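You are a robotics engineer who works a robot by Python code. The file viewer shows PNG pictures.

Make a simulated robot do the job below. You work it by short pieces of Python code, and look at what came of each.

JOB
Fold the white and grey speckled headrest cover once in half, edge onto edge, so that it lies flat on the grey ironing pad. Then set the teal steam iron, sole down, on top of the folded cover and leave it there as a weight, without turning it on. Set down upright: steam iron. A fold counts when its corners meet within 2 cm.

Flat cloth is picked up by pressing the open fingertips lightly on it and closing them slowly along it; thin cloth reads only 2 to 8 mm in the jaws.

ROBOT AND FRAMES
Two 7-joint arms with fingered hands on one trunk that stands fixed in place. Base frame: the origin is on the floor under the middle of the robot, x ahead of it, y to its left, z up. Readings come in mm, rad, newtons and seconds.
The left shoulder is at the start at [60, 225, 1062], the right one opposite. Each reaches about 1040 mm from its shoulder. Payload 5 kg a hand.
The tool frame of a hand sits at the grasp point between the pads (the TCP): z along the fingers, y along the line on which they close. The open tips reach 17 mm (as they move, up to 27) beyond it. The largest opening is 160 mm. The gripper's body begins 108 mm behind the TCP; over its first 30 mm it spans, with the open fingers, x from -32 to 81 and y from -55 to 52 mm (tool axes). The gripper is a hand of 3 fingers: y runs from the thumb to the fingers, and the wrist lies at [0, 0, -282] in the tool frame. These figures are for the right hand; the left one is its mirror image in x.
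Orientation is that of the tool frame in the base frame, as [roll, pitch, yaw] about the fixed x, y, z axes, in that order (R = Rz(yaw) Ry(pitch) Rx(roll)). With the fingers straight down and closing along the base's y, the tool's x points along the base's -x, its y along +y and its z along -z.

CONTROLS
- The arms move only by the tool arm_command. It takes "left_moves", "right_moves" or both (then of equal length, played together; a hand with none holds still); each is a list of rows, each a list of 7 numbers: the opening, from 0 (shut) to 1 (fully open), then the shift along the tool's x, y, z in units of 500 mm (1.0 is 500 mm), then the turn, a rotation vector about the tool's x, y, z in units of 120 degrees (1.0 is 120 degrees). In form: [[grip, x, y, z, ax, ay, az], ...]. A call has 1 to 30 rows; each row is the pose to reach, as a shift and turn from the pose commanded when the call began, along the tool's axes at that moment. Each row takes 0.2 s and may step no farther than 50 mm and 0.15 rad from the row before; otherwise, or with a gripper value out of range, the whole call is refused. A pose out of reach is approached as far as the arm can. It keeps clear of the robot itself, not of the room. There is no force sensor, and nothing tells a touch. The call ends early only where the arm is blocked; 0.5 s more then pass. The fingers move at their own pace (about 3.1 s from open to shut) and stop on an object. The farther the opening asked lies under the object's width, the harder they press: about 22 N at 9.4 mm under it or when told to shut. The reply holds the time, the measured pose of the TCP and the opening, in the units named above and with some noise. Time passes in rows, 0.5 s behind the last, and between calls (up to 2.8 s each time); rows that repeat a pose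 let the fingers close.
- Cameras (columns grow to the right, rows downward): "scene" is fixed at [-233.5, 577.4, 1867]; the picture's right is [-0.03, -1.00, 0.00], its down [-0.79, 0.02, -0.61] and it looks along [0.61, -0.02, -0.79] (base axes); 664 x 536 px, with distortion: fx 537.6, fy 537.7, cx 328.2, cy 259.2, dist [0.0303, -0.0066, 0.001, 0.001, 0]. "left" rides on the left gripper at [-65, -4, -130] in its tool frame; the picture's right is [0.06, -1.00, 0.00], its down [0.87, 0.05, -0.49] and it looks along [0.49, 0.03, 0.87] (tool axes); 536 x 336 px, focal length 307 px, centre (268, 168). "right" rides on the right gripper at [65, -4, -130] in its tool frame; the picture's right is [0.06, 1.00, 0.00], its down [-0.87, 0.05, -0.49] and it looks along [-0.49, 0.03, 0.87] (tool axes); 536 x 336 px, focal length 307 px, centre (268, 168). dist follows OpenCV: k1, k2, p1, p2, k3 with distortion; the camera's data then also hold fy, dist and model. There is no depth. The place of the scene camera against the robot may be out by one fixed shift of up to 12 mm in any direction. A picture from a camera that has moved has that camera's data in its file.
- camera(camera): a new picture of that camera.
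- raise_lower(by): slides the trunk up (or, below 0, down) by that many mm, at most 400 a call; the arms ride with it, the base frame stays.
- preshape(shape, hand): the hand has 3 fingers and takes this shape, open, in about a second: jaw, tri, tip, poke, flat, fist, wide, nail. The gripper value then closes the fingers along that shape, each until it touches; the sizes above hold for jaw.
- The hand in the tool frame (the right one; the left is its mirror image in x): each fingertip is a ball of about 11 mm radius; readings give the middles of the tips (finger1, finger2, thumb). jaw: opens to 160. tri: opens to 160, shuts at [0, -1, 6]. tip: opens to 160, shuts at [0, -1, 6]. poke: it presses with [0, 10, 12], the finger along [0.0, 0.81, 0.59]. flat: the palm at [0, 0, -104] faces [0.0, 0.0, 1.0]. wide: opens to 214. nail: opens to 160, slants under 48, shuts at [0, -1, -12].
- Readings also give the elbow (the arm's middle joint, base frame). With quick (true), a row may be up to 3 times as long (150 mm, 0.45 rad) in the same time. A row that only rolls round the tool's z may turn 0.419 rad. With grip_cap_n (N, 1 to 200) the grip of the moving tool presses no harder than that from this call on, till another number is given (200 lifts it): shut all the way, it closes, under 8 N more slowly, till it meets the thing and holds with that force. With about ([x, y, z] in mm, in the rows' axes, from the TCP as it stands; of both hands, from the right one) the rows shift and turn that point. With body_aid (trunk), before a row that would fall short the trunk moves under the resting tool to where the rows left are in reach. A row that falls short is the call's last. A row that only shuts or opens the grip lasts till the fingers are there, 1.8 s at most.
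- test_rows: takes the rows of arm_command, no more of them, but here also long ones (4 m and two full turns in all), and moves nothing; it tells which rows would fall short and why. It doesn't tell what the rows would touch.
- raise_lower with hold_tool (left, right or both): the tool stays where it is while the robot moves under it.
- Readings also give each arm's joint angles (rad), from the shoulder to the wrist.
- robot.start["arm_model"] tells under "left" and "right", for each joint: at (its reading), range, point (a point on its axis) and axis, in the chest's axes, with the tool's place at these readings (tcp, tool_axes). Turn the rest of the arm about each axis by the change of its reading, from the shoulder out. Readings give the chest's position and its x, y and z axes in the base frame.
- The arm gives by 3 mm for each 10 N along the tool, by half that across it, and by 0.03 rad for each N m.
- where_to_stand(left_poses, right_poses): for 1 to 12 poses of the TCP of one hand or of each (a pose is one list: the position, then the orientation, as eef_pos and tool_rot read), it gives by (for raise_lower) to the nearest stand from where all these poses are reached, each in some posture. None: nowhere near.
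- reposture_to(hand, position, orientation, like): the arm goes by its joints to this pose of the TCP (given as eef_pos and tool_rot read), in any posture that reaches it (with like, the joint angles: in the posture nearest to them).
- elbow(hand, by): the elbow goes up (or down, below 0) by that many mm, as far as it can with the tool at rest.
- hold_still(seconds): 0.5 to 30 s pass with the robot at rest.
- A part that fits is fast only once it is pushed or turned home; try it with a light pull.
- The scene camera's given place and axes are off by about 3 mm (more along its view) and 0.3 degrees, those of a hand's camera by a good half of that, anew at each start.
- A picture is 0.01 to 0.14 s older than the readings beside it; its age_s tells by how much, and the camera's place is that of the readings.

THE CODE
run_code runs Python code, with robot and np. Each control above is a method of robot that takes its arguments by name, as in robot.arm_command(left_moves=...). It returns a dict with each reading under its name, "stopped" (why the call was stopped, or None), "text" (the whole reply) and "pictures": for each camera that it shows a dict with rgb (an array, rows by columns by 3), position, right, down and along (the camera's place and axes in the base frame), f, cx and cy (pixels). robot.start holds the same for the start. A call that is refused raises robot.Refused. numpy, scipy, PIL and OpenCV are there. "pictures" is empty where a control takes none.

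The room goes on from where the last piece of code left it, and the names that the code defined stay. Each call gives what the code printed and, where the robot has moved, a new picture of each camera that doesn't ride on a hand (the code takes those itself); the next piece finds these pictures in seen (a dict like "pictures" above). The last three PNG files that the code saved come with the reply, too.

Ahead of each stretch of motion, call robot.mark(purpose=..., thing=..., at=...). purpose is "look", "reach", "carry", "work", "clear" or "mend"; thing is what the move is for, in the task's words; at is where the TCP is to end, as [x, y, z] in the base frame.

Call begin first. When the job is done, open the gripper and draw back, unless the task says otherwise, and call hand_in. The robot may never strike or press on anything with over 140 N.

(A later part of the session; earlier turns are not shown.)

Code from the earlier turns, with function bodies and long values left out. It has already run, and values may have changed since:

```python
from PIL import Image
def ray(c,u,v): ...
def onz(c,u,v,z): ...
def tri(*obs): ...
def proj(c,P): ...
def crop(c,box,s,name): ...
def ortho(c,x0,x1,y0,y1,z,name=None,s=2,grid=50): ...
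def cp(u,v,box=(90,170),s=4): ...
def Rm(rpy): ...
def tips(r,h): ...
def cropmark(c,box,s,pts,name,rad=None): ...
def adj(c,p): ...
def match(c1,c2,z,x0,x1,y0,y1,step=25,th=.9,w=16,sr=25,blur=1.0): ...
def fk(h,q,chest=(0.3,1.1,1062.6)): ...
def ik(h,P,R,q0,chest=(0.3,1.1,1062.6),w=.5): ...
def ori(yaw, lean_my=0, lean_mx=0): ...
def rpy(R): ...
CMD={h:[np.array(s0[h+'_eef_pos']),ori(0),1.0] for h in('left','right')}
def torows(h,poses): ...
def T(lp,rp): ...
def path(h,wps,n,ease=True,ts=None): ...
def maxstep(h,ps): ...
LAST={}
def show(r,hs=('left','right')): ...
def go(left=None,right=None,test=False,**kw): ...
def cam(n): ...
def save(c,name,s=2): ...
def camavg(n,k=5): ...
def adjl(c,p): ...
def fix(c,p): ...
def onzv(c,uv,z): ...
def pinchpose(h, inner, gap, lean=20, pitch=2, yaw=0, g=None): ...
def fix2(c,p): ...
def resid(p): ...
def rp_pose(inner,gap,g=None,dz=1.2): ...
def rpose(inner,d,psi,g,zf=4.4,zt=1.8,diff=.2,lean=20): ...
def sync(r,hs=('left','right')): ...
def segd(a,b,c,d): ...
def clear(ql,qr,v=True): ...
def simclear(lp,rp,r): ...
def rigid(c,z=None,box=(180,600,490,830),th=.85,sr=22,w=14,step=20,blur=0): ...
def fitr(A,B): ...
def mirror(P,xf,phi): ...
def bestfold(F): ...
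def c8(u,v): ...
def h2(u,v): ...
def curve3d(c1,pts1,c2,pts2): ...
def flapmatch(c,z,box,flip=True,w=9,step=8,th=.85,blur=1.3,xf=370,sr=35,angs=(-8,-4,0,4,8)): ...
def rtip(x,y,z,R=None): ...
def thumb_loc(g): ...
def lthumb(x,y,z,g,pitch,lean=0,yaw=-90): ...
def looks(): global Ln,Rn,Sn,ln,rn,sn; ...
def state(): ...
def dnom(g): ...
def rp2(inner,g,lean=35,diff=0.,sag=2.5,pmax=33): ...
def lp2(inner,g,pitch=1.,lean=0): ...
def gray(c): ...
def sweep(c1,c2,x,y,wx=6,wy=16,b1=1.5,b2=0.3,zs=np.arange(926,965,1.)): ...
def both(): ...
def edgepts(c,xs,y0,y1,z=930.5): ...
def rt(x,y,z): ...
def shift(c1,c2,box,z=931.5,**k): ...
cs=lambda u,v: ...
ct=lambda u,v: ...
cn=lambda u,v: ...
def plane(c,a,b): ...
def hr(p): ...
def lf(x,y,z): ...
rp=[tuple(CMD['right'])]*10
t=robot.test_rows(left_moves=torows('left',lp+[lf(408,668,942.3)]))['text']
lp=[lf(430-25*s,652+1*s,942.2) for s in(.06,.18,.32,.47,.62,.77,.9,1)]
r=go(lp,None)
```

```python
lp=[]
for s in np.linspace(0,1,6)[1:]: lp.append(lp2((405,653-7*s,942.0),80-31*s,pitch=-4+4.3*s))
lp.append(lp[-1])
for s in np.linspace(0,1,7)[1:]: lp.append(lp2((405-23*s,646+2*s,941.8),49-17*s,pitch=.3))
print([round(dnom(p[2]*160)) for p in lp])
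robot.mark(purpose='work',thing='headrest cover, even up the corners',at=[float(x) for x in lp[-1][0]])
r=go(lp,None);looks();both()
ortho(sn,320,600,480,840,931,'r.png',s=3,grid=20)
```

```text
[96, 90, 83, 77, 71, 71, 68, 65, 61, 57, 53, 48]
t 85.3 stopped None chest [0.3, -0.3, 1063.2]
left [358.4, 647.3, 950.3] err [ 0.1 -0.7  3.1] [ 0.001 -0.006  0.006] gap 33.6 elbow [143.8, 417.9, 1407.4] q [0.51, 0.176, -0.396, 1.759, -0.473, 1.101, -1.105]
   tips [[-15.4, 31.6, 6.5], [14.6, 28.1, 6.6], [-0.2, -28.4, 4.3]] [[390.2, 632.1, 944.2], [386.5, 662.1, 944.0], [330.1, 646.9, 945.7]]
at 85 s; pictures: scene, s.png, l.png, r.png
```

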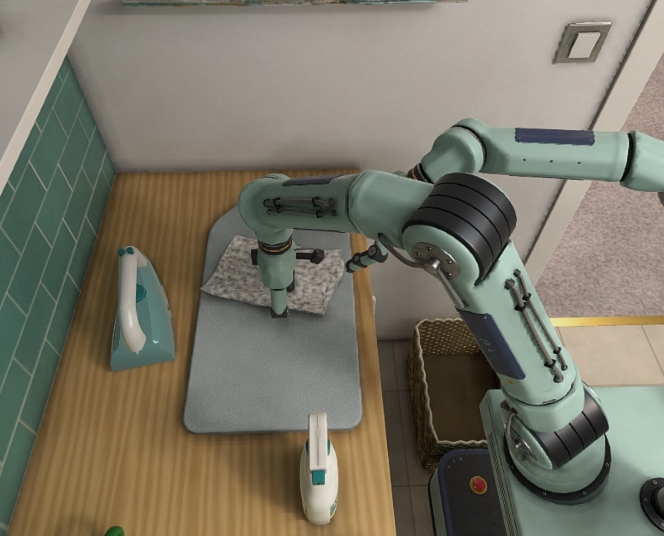

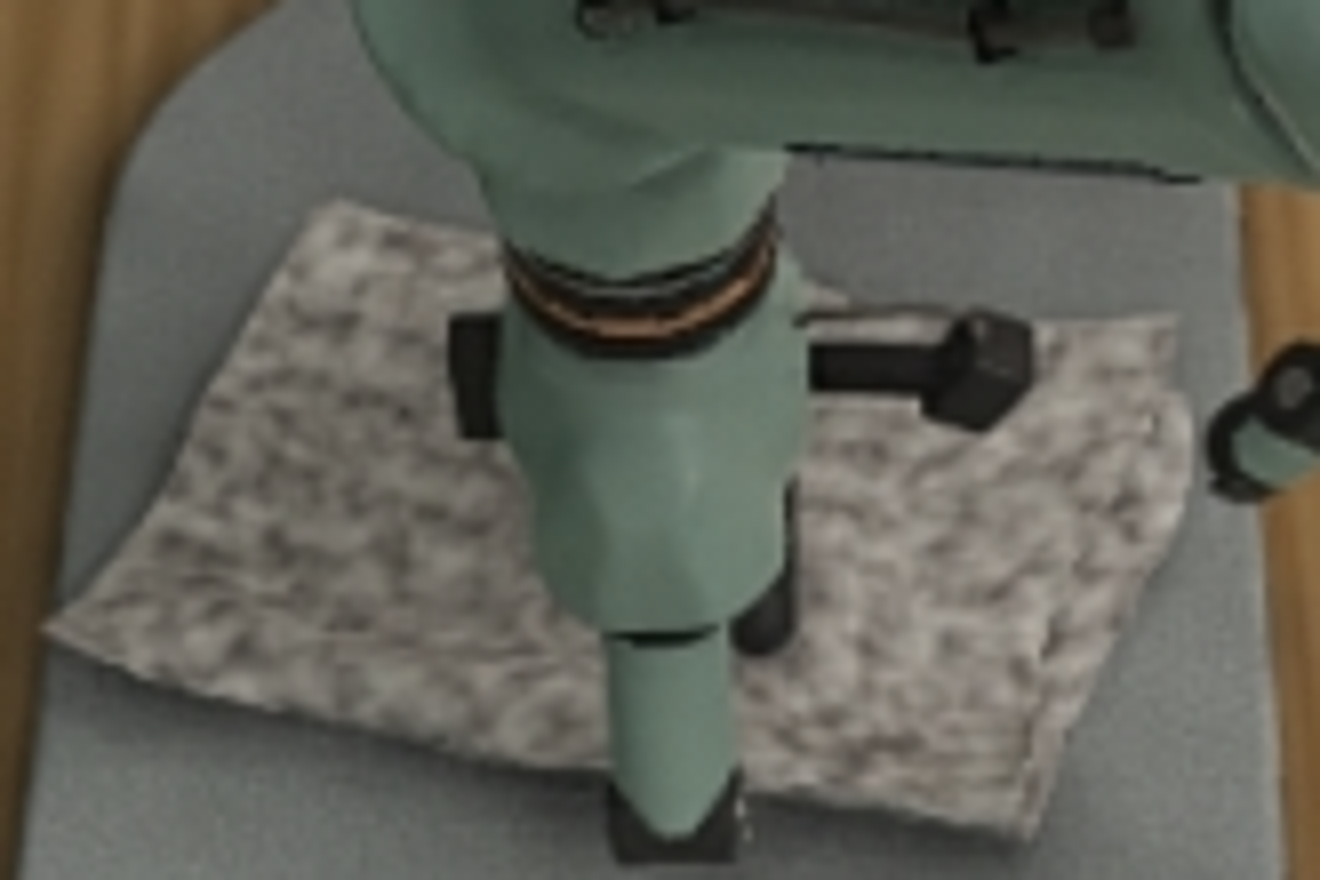

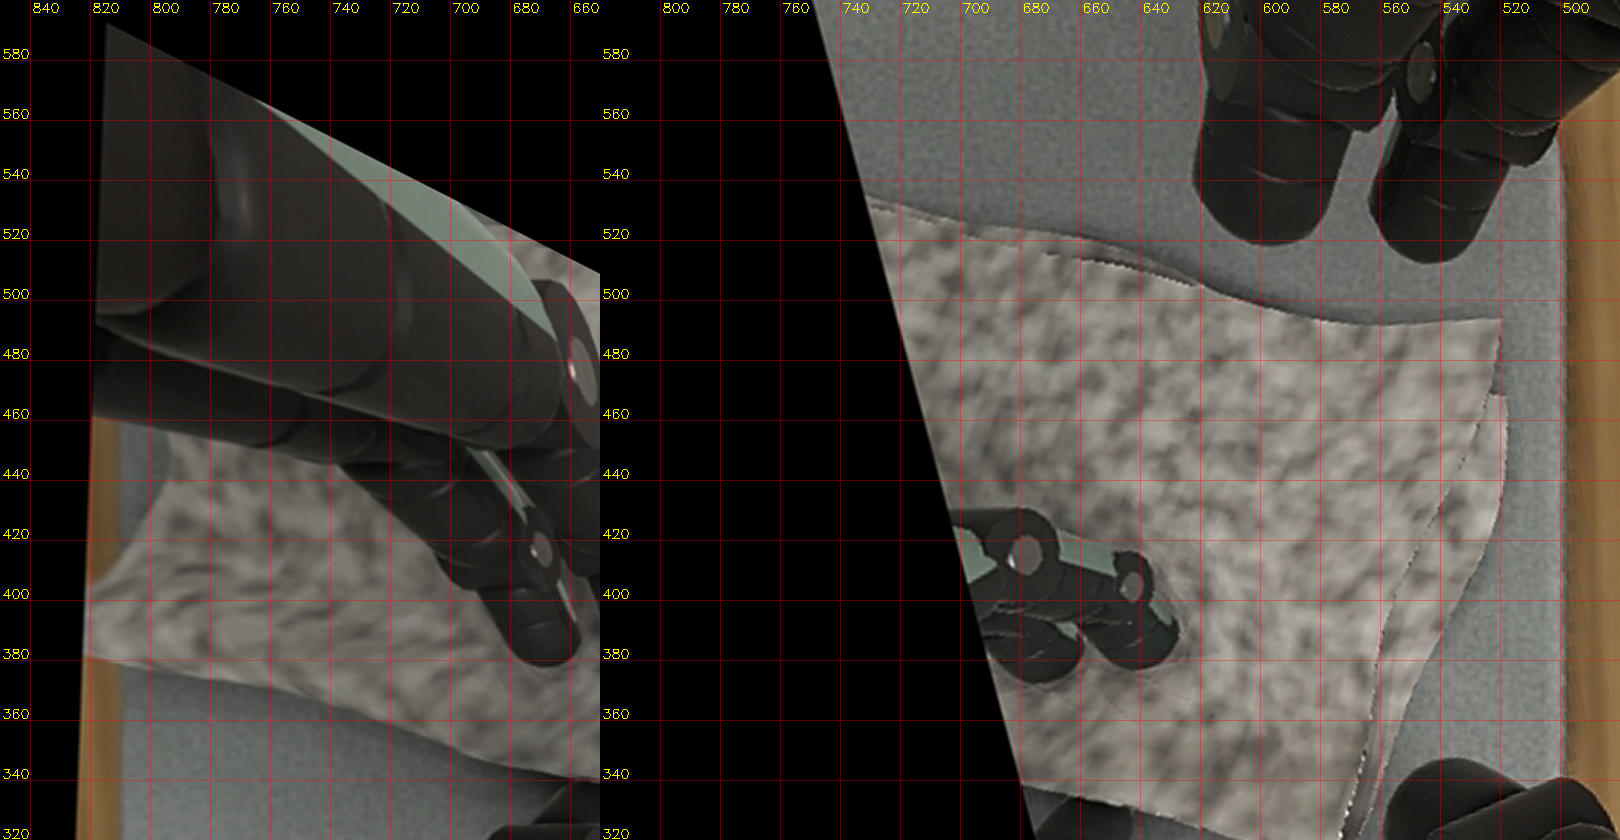

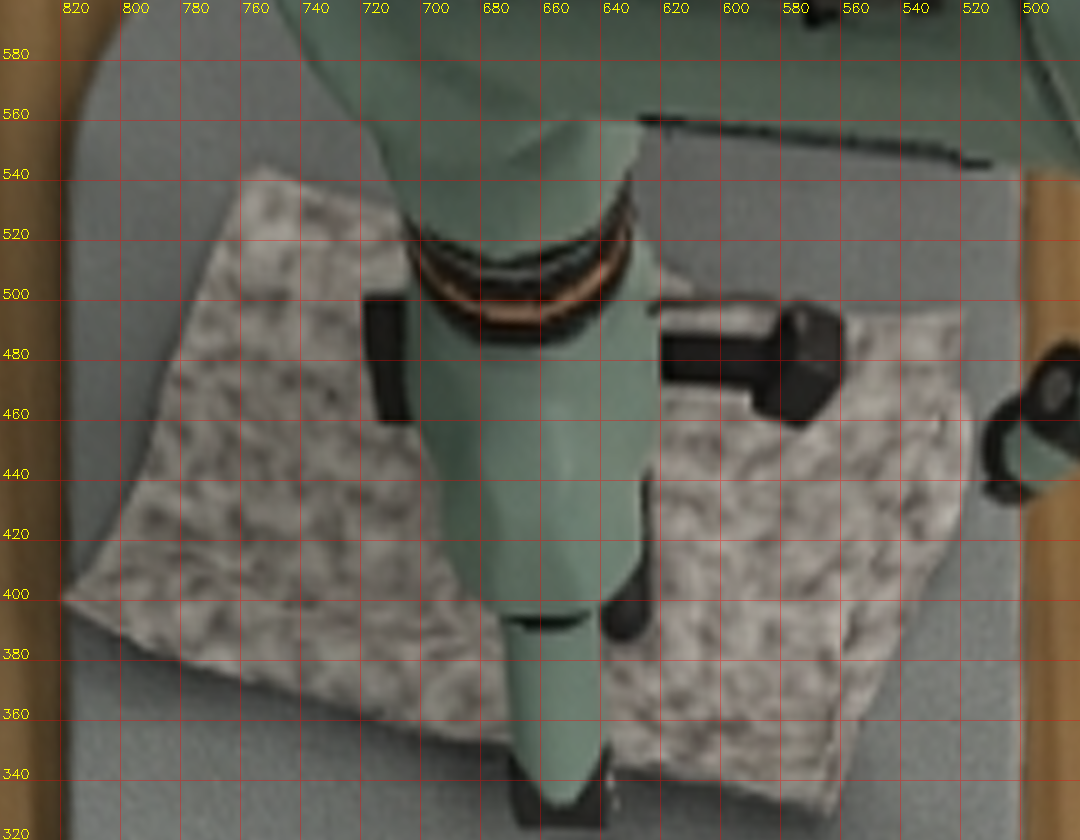

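```python
save(Ln,'l.png');crop(Rn,(110,0,400,220),4,'r.png')
Sa=sn
for y in(600,690,740): print(y,[ (x,)+tuple(float(v) for v in sweep(ln if y>660 else rn,Sa,x,y)) for x in range(int(322+(y-600)*.28),int(322+(y-600)*.28)+70,10)])
```

```text
600 [(322, 0.91, 949.0, 0.0), (332, 0.85, 949.0, 0.0), (342, 0.9, 945.0, -0.4), (352, 0.92, 940.0, -0.4), (362, 0.95, 936.0, -0.4), (372, 0.96, 934.0, 0.0), (382, 0.97, 934.0, 0.0)]
690 [(347, 0.89, 939.0, 0.0), (357, 0.92, 942.0, 0.4), (367, 0.89, 945.0, 0.4), (377, 0.6, 942.0, -0.8), (387, 0.6, 955.0, 0.8), (397, 0.71, 956.0, -0.8), (407, 0.93, 946.0, -0.4)]
740 [(361, 0.88, 936.0, -0.4), (371, 0.74, 941.0, 0.8), (381, 0.86, 946.0, 0.0), (391, 0.85, 941.0, -0.8), (401, 0.77, 933.0, -0.4), (411, 0.98, 932.0, 0.0), (421, 0.95, 933.0, 0.0)]
at 85 s; pictures: l.png, r.png
```

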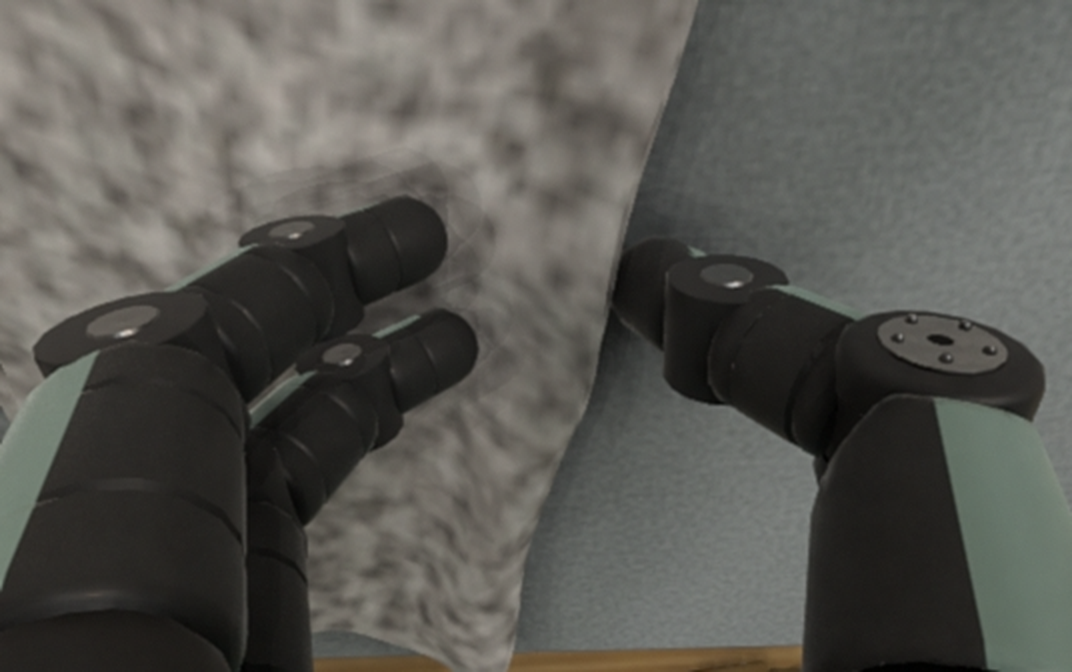

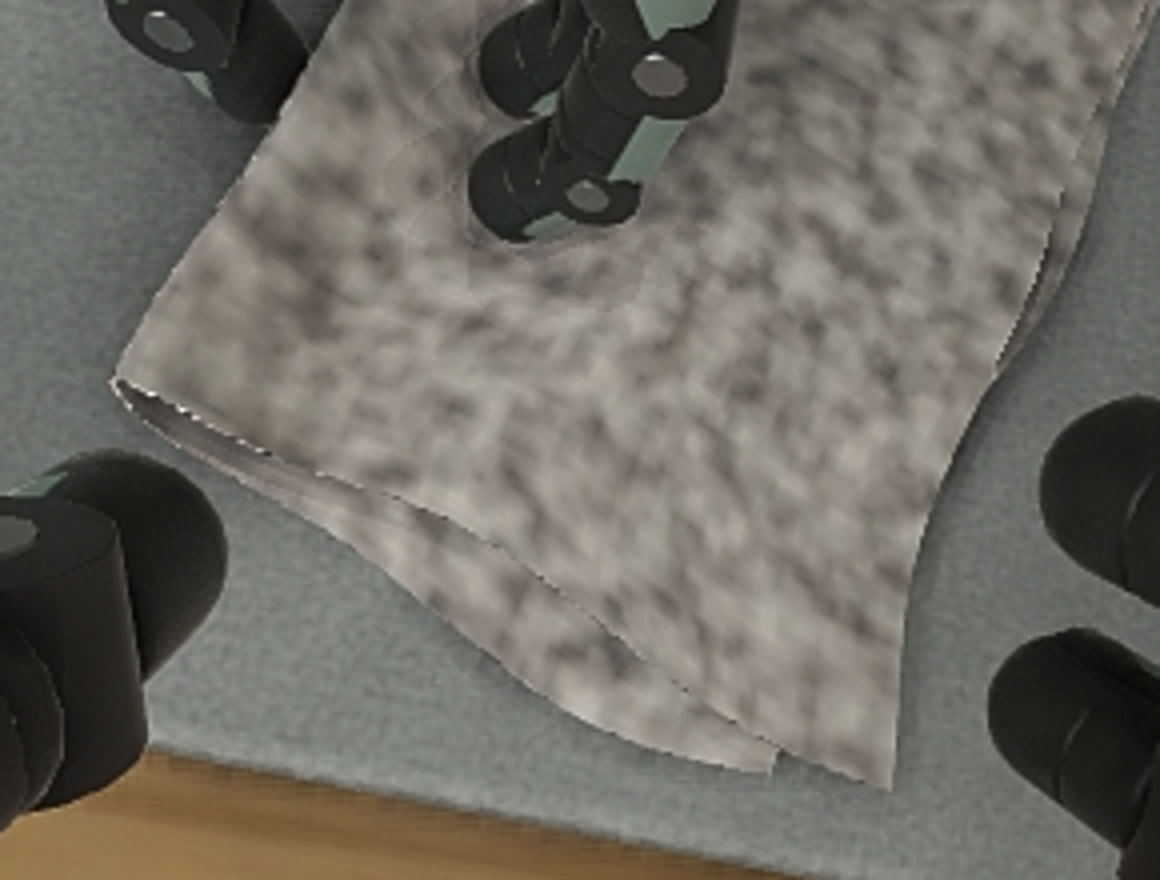

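```python
P,R,g=CMD['left']
lp=[(P+[-10.5*s,1.5*s,-.6*s],R,(32-12.5*s)/160) for s in(.15,.3,.45,.6,.75,.9,1,1)]
robot.mark(purpose='work',thing='headrest cover, even up the corners',at=[float(x) for x in lp[-1][0]])
r=go(lp,None);looks();both();save(Ln,'r.png')
ortho(sn,300,580,480,840,931,'s.png',s=3,grid=20)
```

```text
t 87.5 stopped None chest [0.2, -0.2, 1063.2]
left [347.9, 650.2, 948.7] err [0.1 0.7 2.1] [ 0.003 -0.001  0.003] gap 16.0 elbow [139.3, 416.7, 1407.5] q [0.52, 0.164, -0.403, 1.775, -0.475, 1.096, -1.117]
   tips [[-14.8, 22.1, 5.7], [15.0, 16.8, 5.6], [0.3, -15.6, 4.5]] [[370.1, 635.5, 943.1], [364.7, 665.3, 943.3], [332.3, 650.5, 944.1]]
at 88 s; pictures: scene, l.png, r.png, s.png
```

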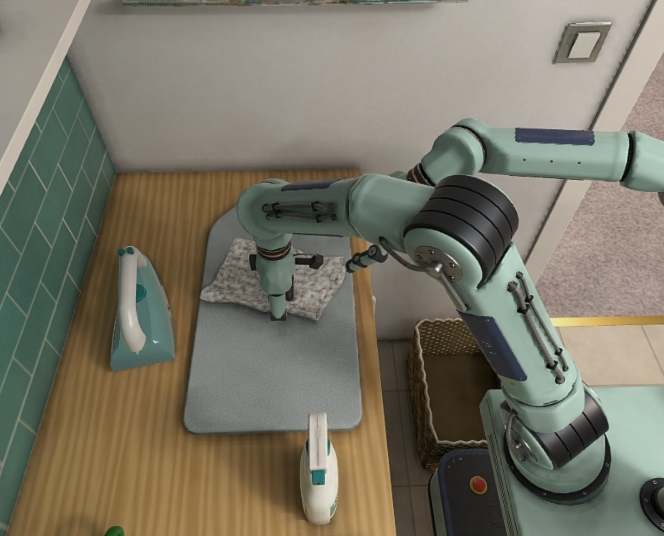

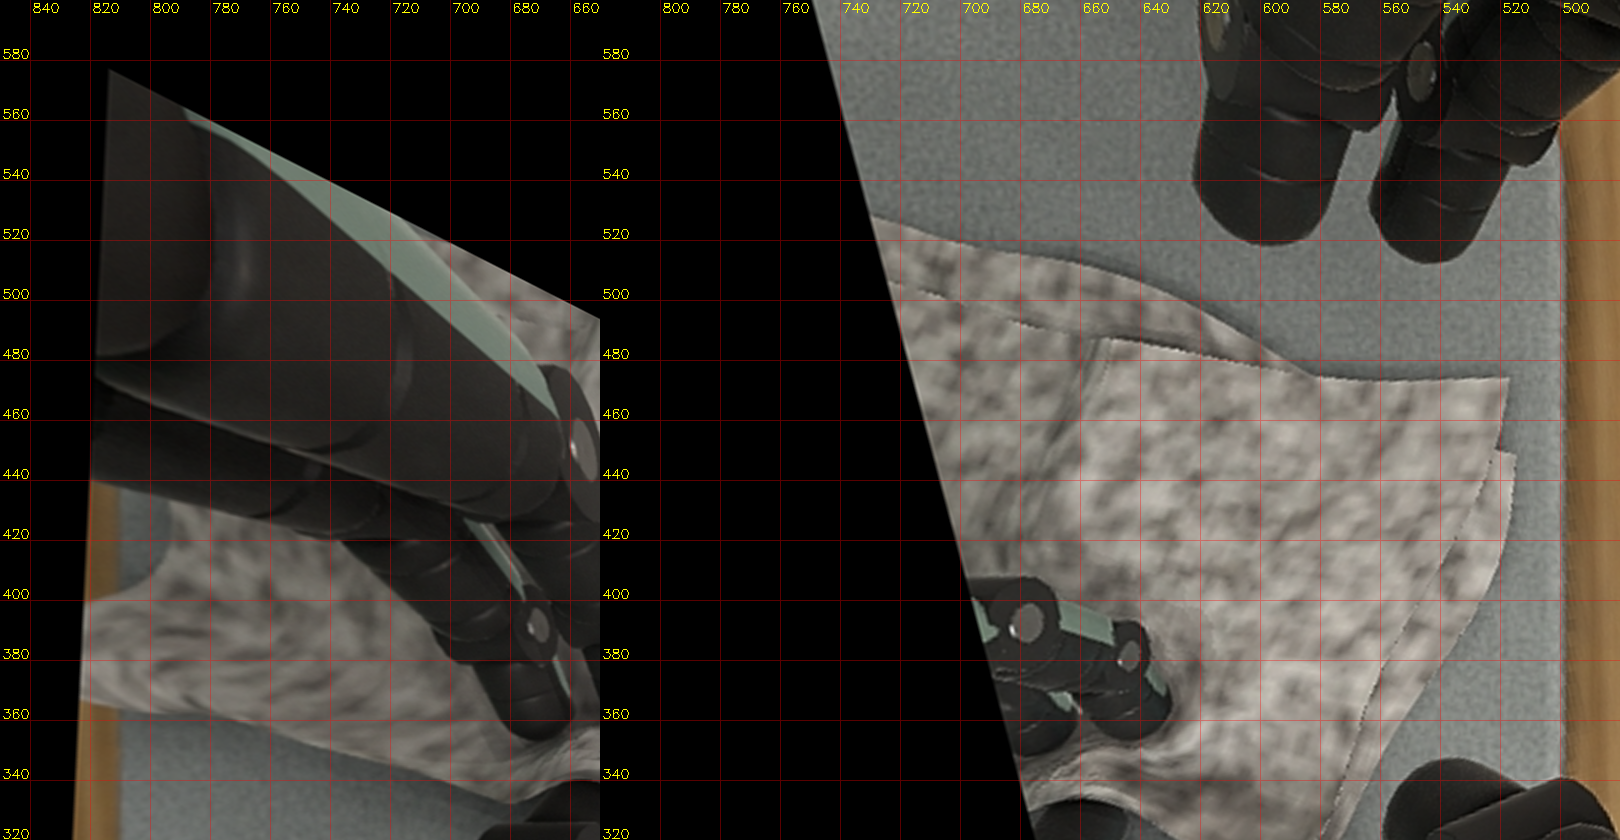

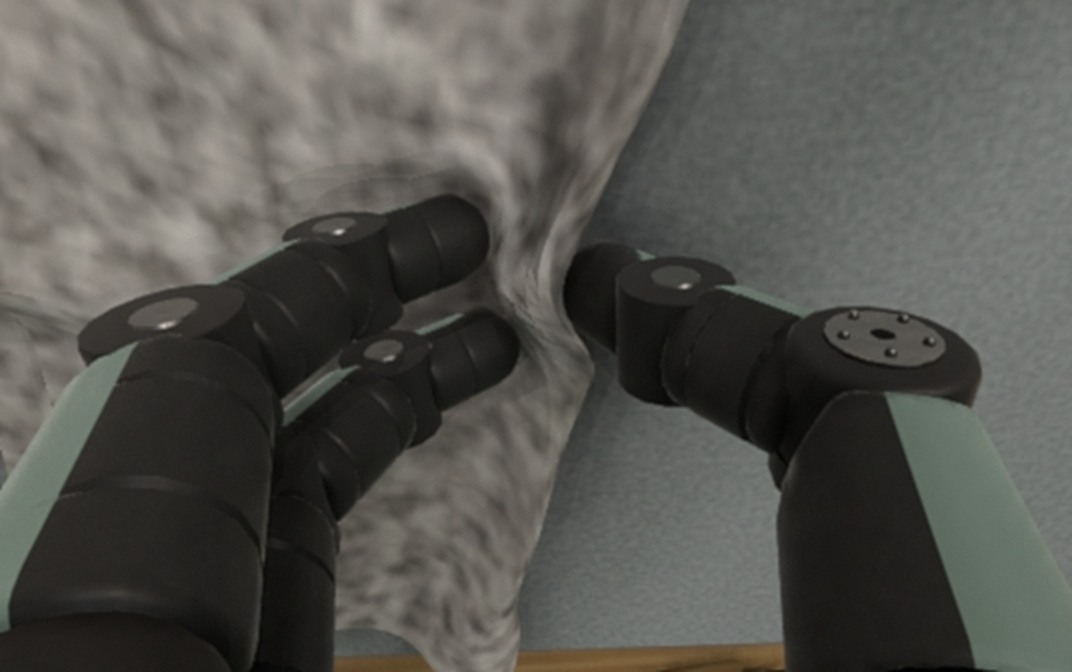

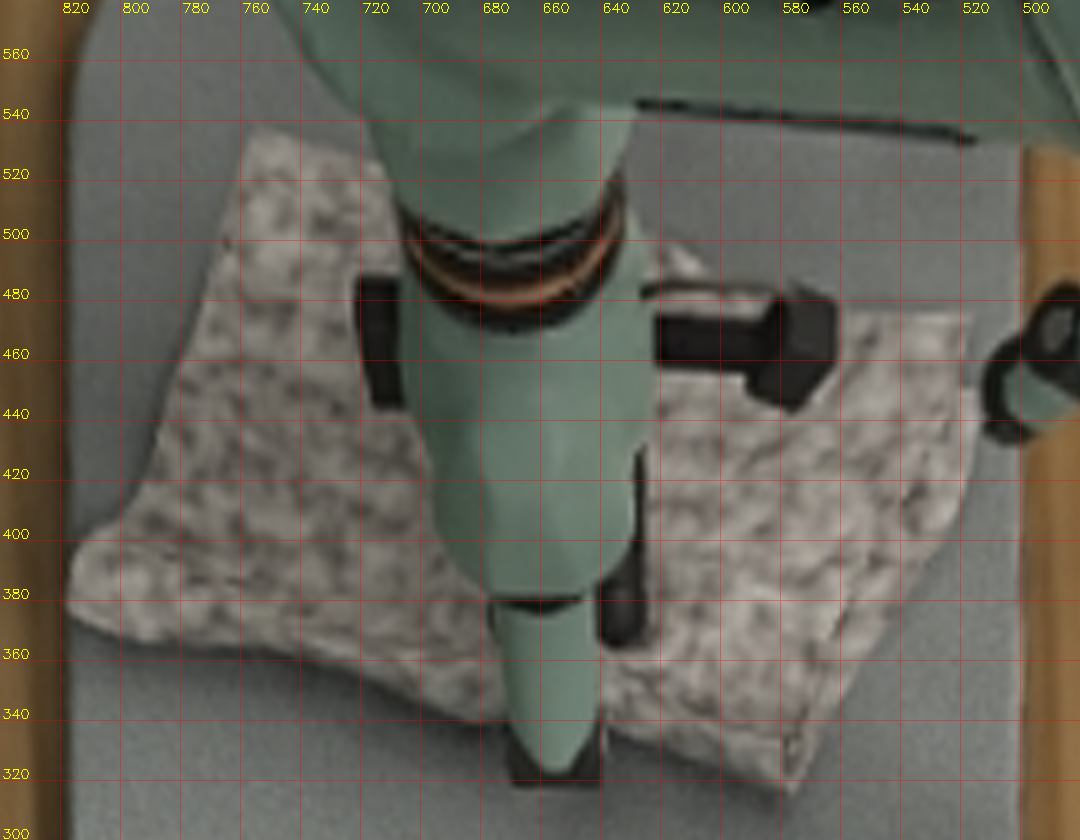

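```python
P,R,g=CMD['left']
lp=[(P+[-x,0,z],R,gg/160) for x,z,gg in[(0,0,26),(2,0,33),(5,0,40),(9,1,46)]]
CMD0=[x.copy() if hasattr(x,'copy') else x for x in CMD['left']];CMD['left']=list(lp[-1])
lp+=path('left',[(P+[-11,0,32],R,50/160),((335,610,1010),ori(-105,0,0),52/160)],8,ts=[.4,1]);CMD['left']=CMD0
rp=path('right',[((490,400,1125),ori(-80,40,0),1.0)],12)
simclear(lp,rp,r)
t=robot.test_rows(left_moves=torows('left',lp),right_moves=torows('right',rp))['text'];print(t)
```

```text
300 0 0 | 308 0 0 | 317 0 0 | 328 0 0 | 339 0 0 | 350 0 0 | 362 0 0 | 373 0 0 | 381 0 0 | 388 0 0 | 392 0 0 | 395 0 0 | 
every row is in reach
left fingertips at the last pose, as now bent (base frame): [[351.0, 590.0, 1004.0], [354.0, 620.0, 1004.0], [319.0, 614.0, 1005.0]]
right fingertips at the last pose, as now bent (base frame): [[545.0, 422.0, 1133.0], [550.0, 400.0, 1114.0], [432.0, 393.0, 1112.0]]
at 88 s; pictures: scene
```

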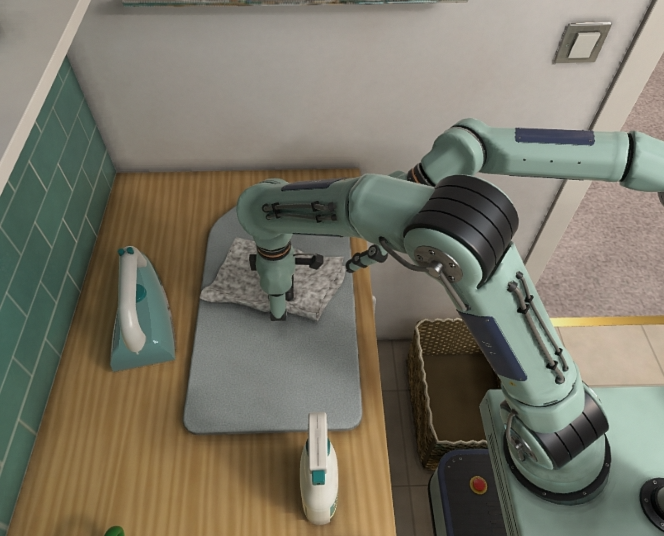

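```python
robot.mark(purpose='reach',thing='headrest cover, right end of the fold',at=[335,610,1010])
r=go(lp,rp);looks();save(Ln,'l.png')
a=ortho(ln,280,580,490,840,931,s=2.5,grid=20);b=ortho(rn,280,580,490,740,931,s=2.5,grid=20)
Image.fromarray(np.hstack([a,b])).save('a.png')
ortho(sn,300,580,480,840,931,'s.png',s=3,grid=20)
```

```text
t 90.8 stopped None chest [0.9, 0.7, 1059.9]
left [334.6, 611.7, 1009.9] err [-0.4  1.7 -0.1] [ 0.003  0.001 -0.003] gap 49.8 elbow [89.1, 387.6, 1430.5] q [0.452, 0.009, -0.351, 1.82, -0.625, 1.26, -1.312]
   tips [[-15.0, 36.2, 7.0], [14.5, 36.0, 6.8], [0.6, -37.9, 5.4]] [[365.6, 587.8, 1002.8], [373.1, 616.3, 1003.1], [298.2, 622.2, 1004.6]]
right [489.5, 399.2, 1123.2] err [-0.5 -0.8 -1.8] [ 0.004 -0.001  0.01 ] gap 145.8 elbow [338.6, -104.1, 1325.5] q [-0.576, 0.946, 0.593, 1.147, -0.597, 1.023, 0.604]
   tips [[15.6, 85.6, 6.3], [-14.7, 86.0, 5.3], [0.3, -86.4, 4.9]] [[570.8, 427.2, 1138.0], [576.7, 403.9, 1119.6], [404.5, 390.3, 1109.8]]
at 91 s; pictures: scene, l.png, a.png, s.png
```

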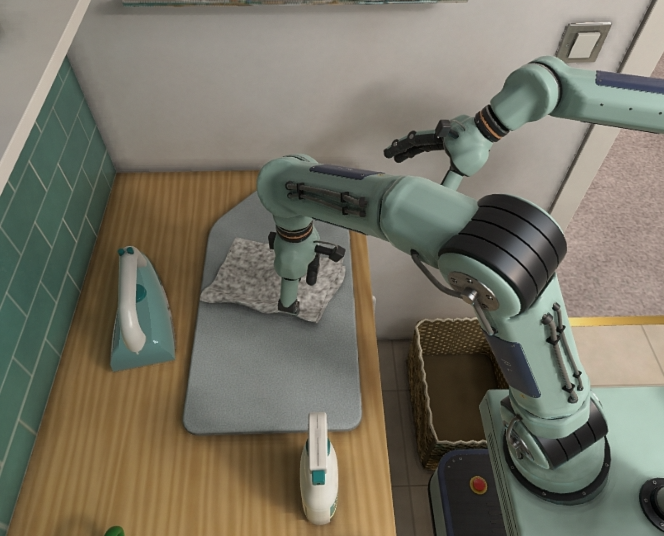

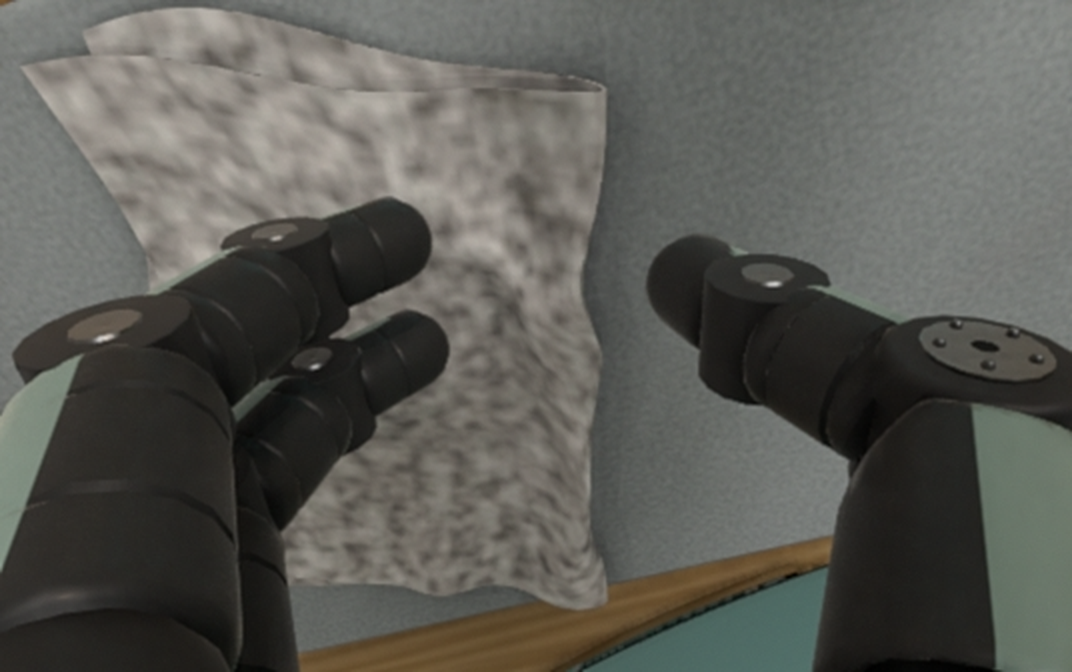

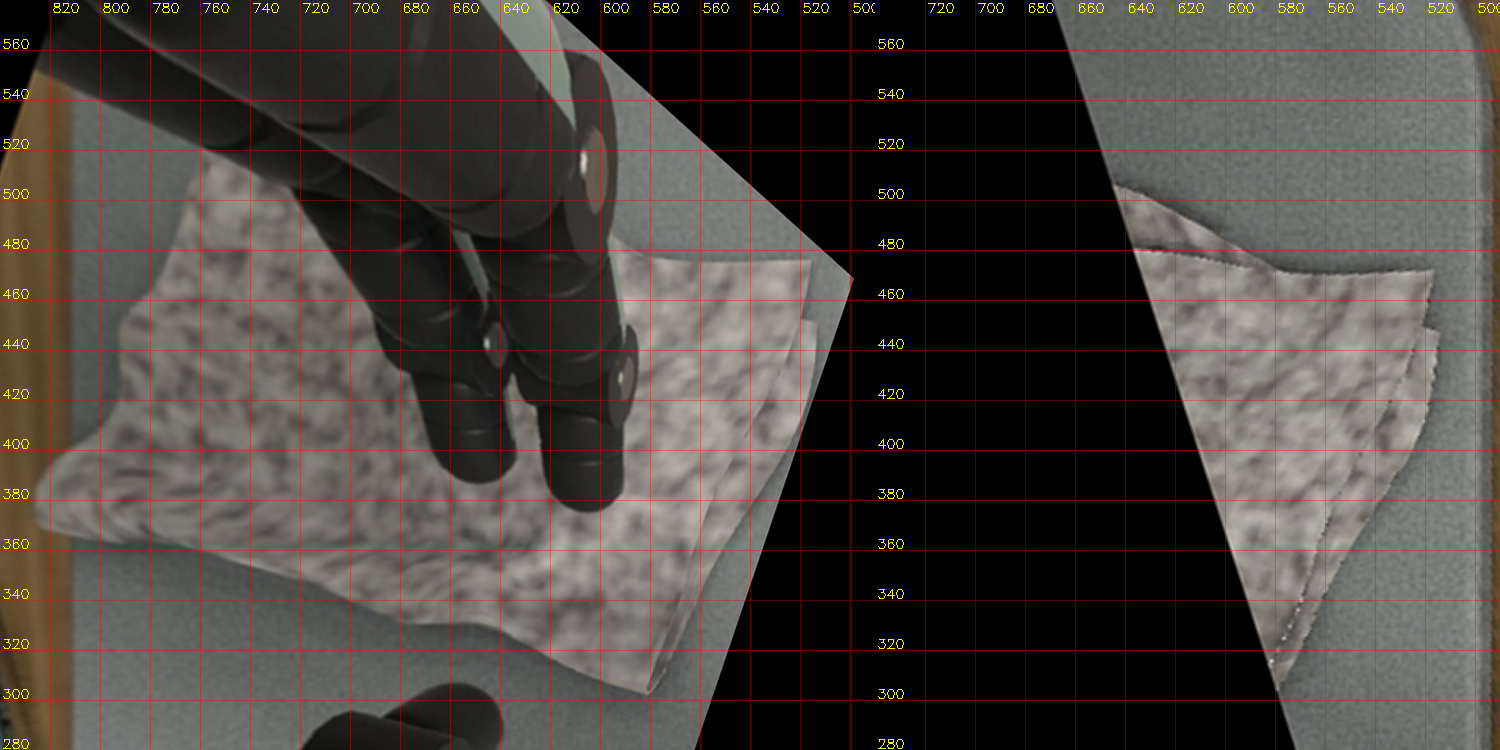

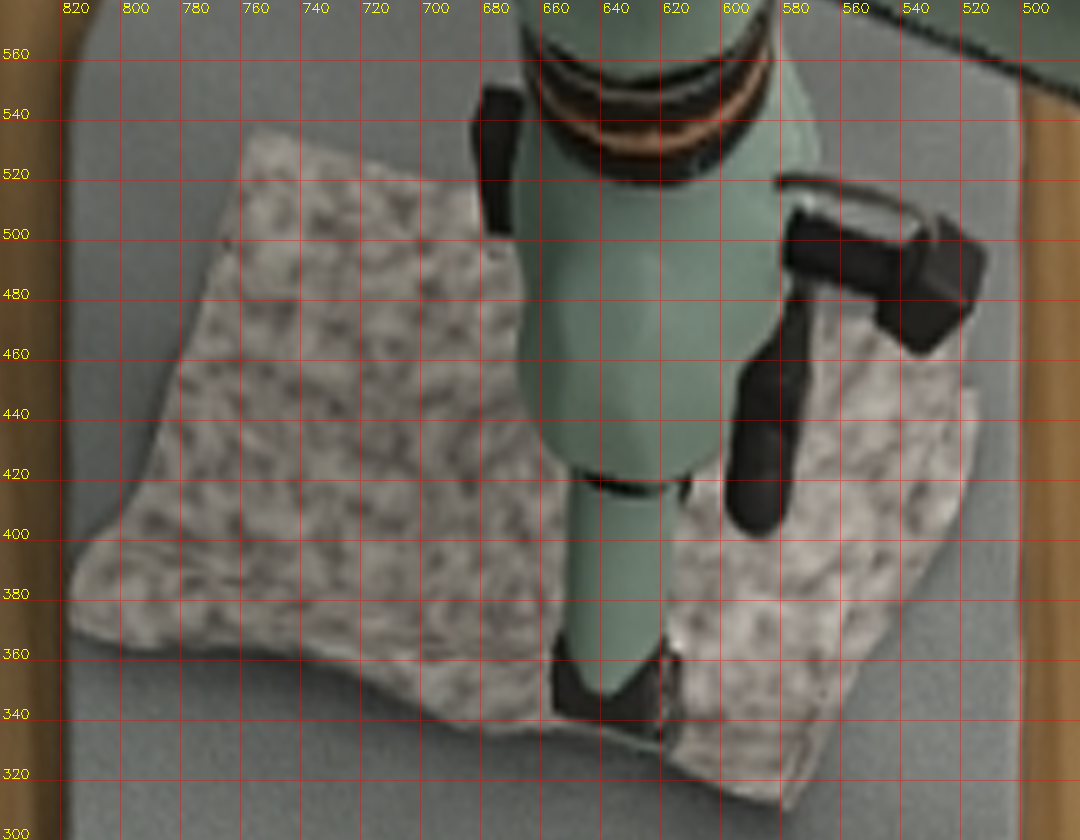

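```python
YW=-108;Rw=ori(YW,0,.5);nv=Rw[:,1].copy();nv[2]=0;nv/=np.linalg.norm(nv);print(nv)
TH=np.array([298.5,609.,0])
def bs(d,z,g): 
    P=TH+nv*(d/2+.5);P[2]=z;return (P,Rw,g/160)
lp=path('left',[bs(68,972,46),bs(68,947.8,46)],6)
robot.mark(purpose='reach',thing='headrest cover, right end of the fold',at=[float(x) for x in lp[-1][0]])
r=go(lp,None);looks();save(Ln,'l.png')
def st():
    a=ortho(ln,280,580,490,840,931,s=2.5,grid=20);b=ortho(rn,280,580,490,740,931,s=2.5,grid=20)
    Image.fromarray(np.hstack([a,b])).save('a.png');ortho(sn,280,580,480,840,931,'s.png',s=3,grid=20)
st()
```

```text
[ 0.95105306 -0.30902764  0.        ]
t 92.6 stopped None chest [0.6, 0.4, 1060.1]
left [331.3, 598.4, 949.2] err [-0.   0.1  1.4] [-0.    -0.002 -0.002] gap 45.6 elbow [105.2, 399.0, 1422.8] q [0.475, 0.054, -0.37, 1.948, -0.539, 1.04, -1.299]
   tips [[-14.8, 32.7, 6.3], [15.2, 33.4, 7.4], [0.0, -34.9, 5.0]] [[357.9, 574.2, 943.2], [367.8, 602.5, 942.2], [298.2, 609.2, 943.8]]
at 93 s; pictures: scene, l.png, a.png, s.png
```

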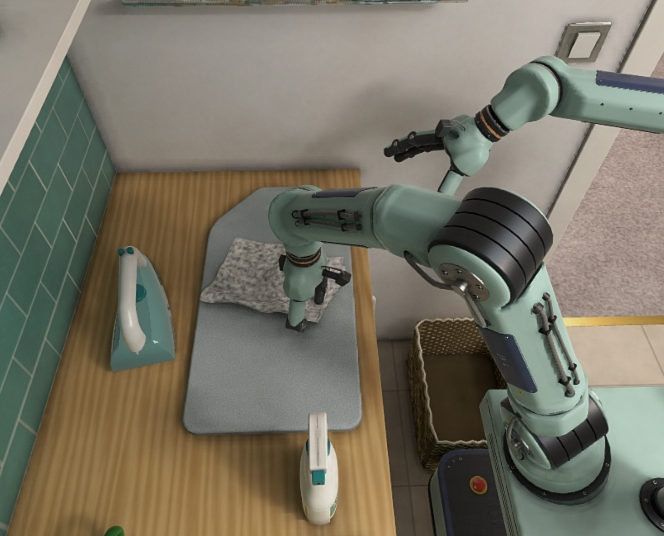

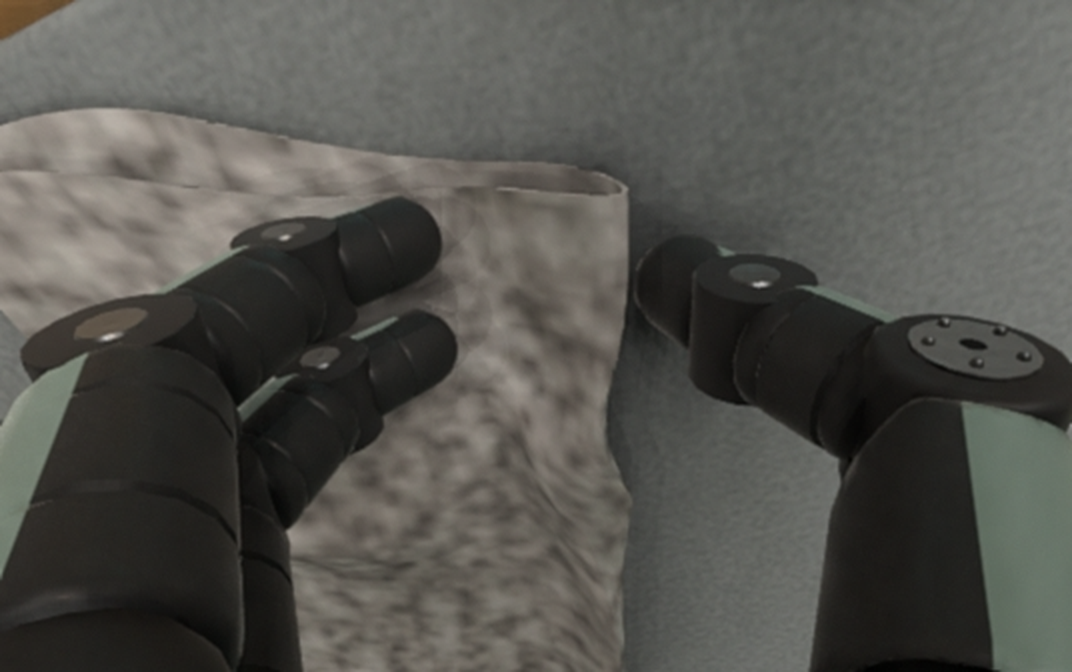

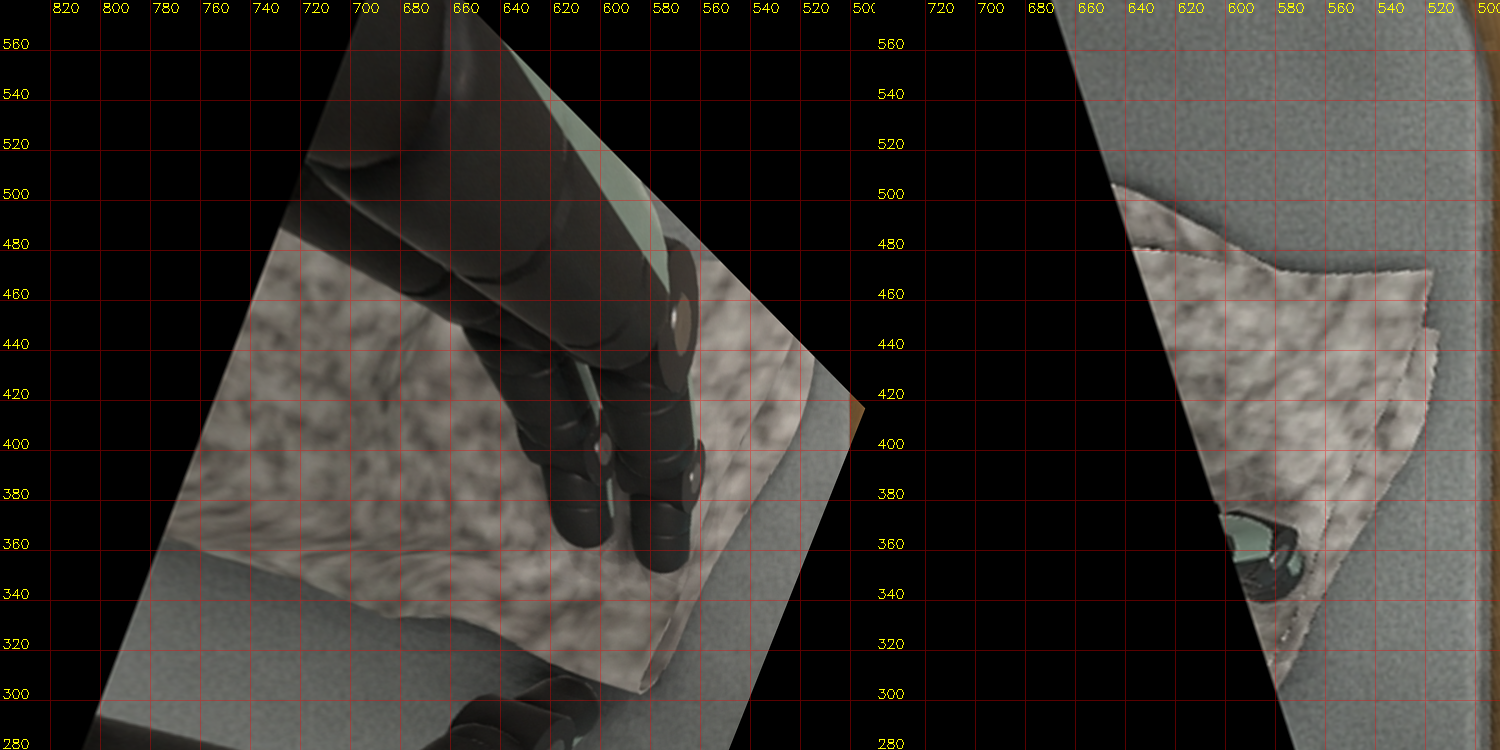

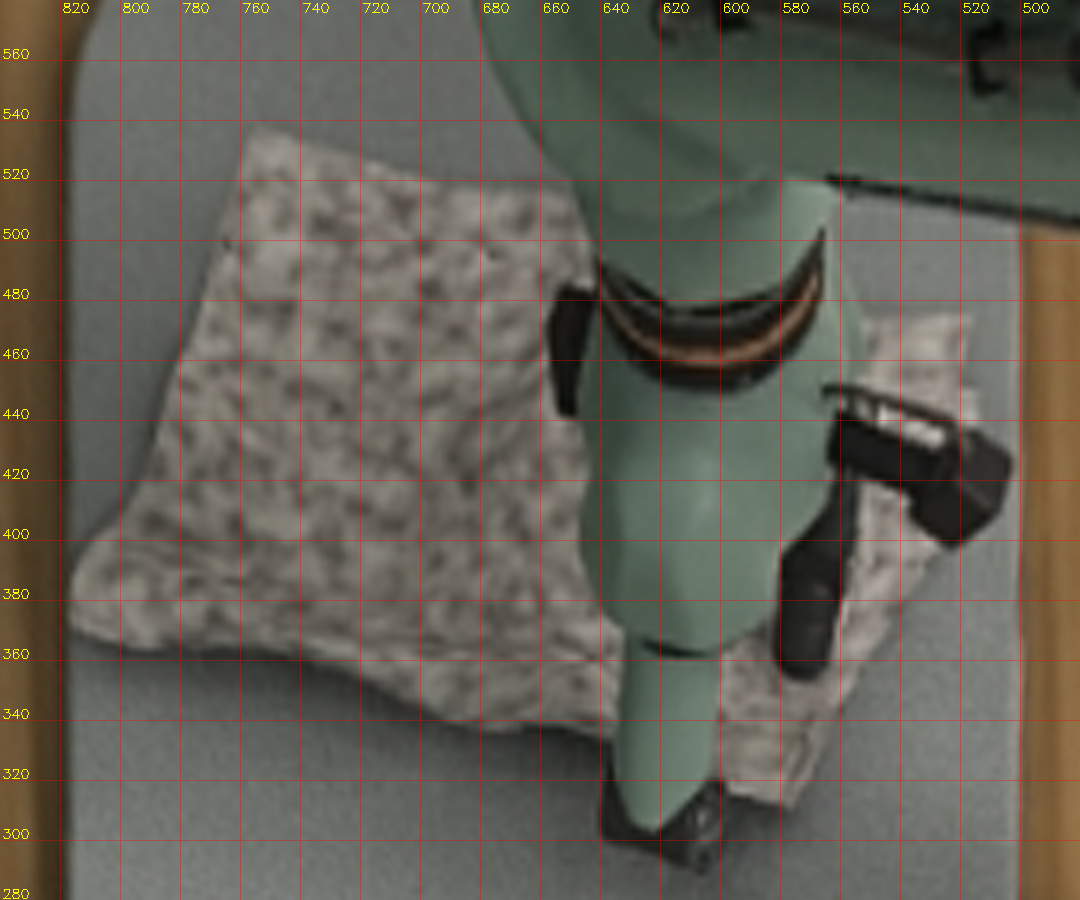

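```python
looks()
print(TH,nv)
print(LAST['r']['text'])
```

```text
[298.5 609.    0. ] [ 0.95105306 -0.30902764  0.        ]
t: 92.6
left_eef_pos: [331.3, 598.4, 949.2]
left_tool_rot: [3.131, -0.003, 1.255]
left_finger_gap: 45.6
left_shape: jaw
left_fingertips: [[-14.8, 32.7, 6.3], [15.2, 33.4, 7.4], [0.0, -34.9, 5.0]]
left_joint angles: [0.475, 0.054, -0.37, 1.948, -0.539, 1.04, -1.299]
left_elbow: [105.2, 399.0, 1422.8]
right_eef_pos: [489.2, 399.1, 1123.5]
right_tool_rot: [2.994, -0.689, 1.809]
right_finger_gap: 159.2
right_shape: jaw
right_fingertips: [[15.5, 90.1, 6.6], [-15.4, 91.0, 6.3], [0.3, -92.1, 4.8]]
right_joint angles: [-0.576, 0.946, 0.592, 1.147, -0.597, 1.023, 0.604]
right_elbow: [338.6, -104.1, 1325.5]
left joints allow a turn about the tool's z of: [1.745, -4.363]
trunk travel left (down, up): [-450.0, 140.0]
chest position: [0.6, 0.4, 1060.1]
chest axes: [[1.0, -0.0001, 0.0002], [0.0001, 1.0, 0.0002], [-0.0002, -0.0002, 1.0]]
at 93 s; pictures: r.png, l.png, s.png
```

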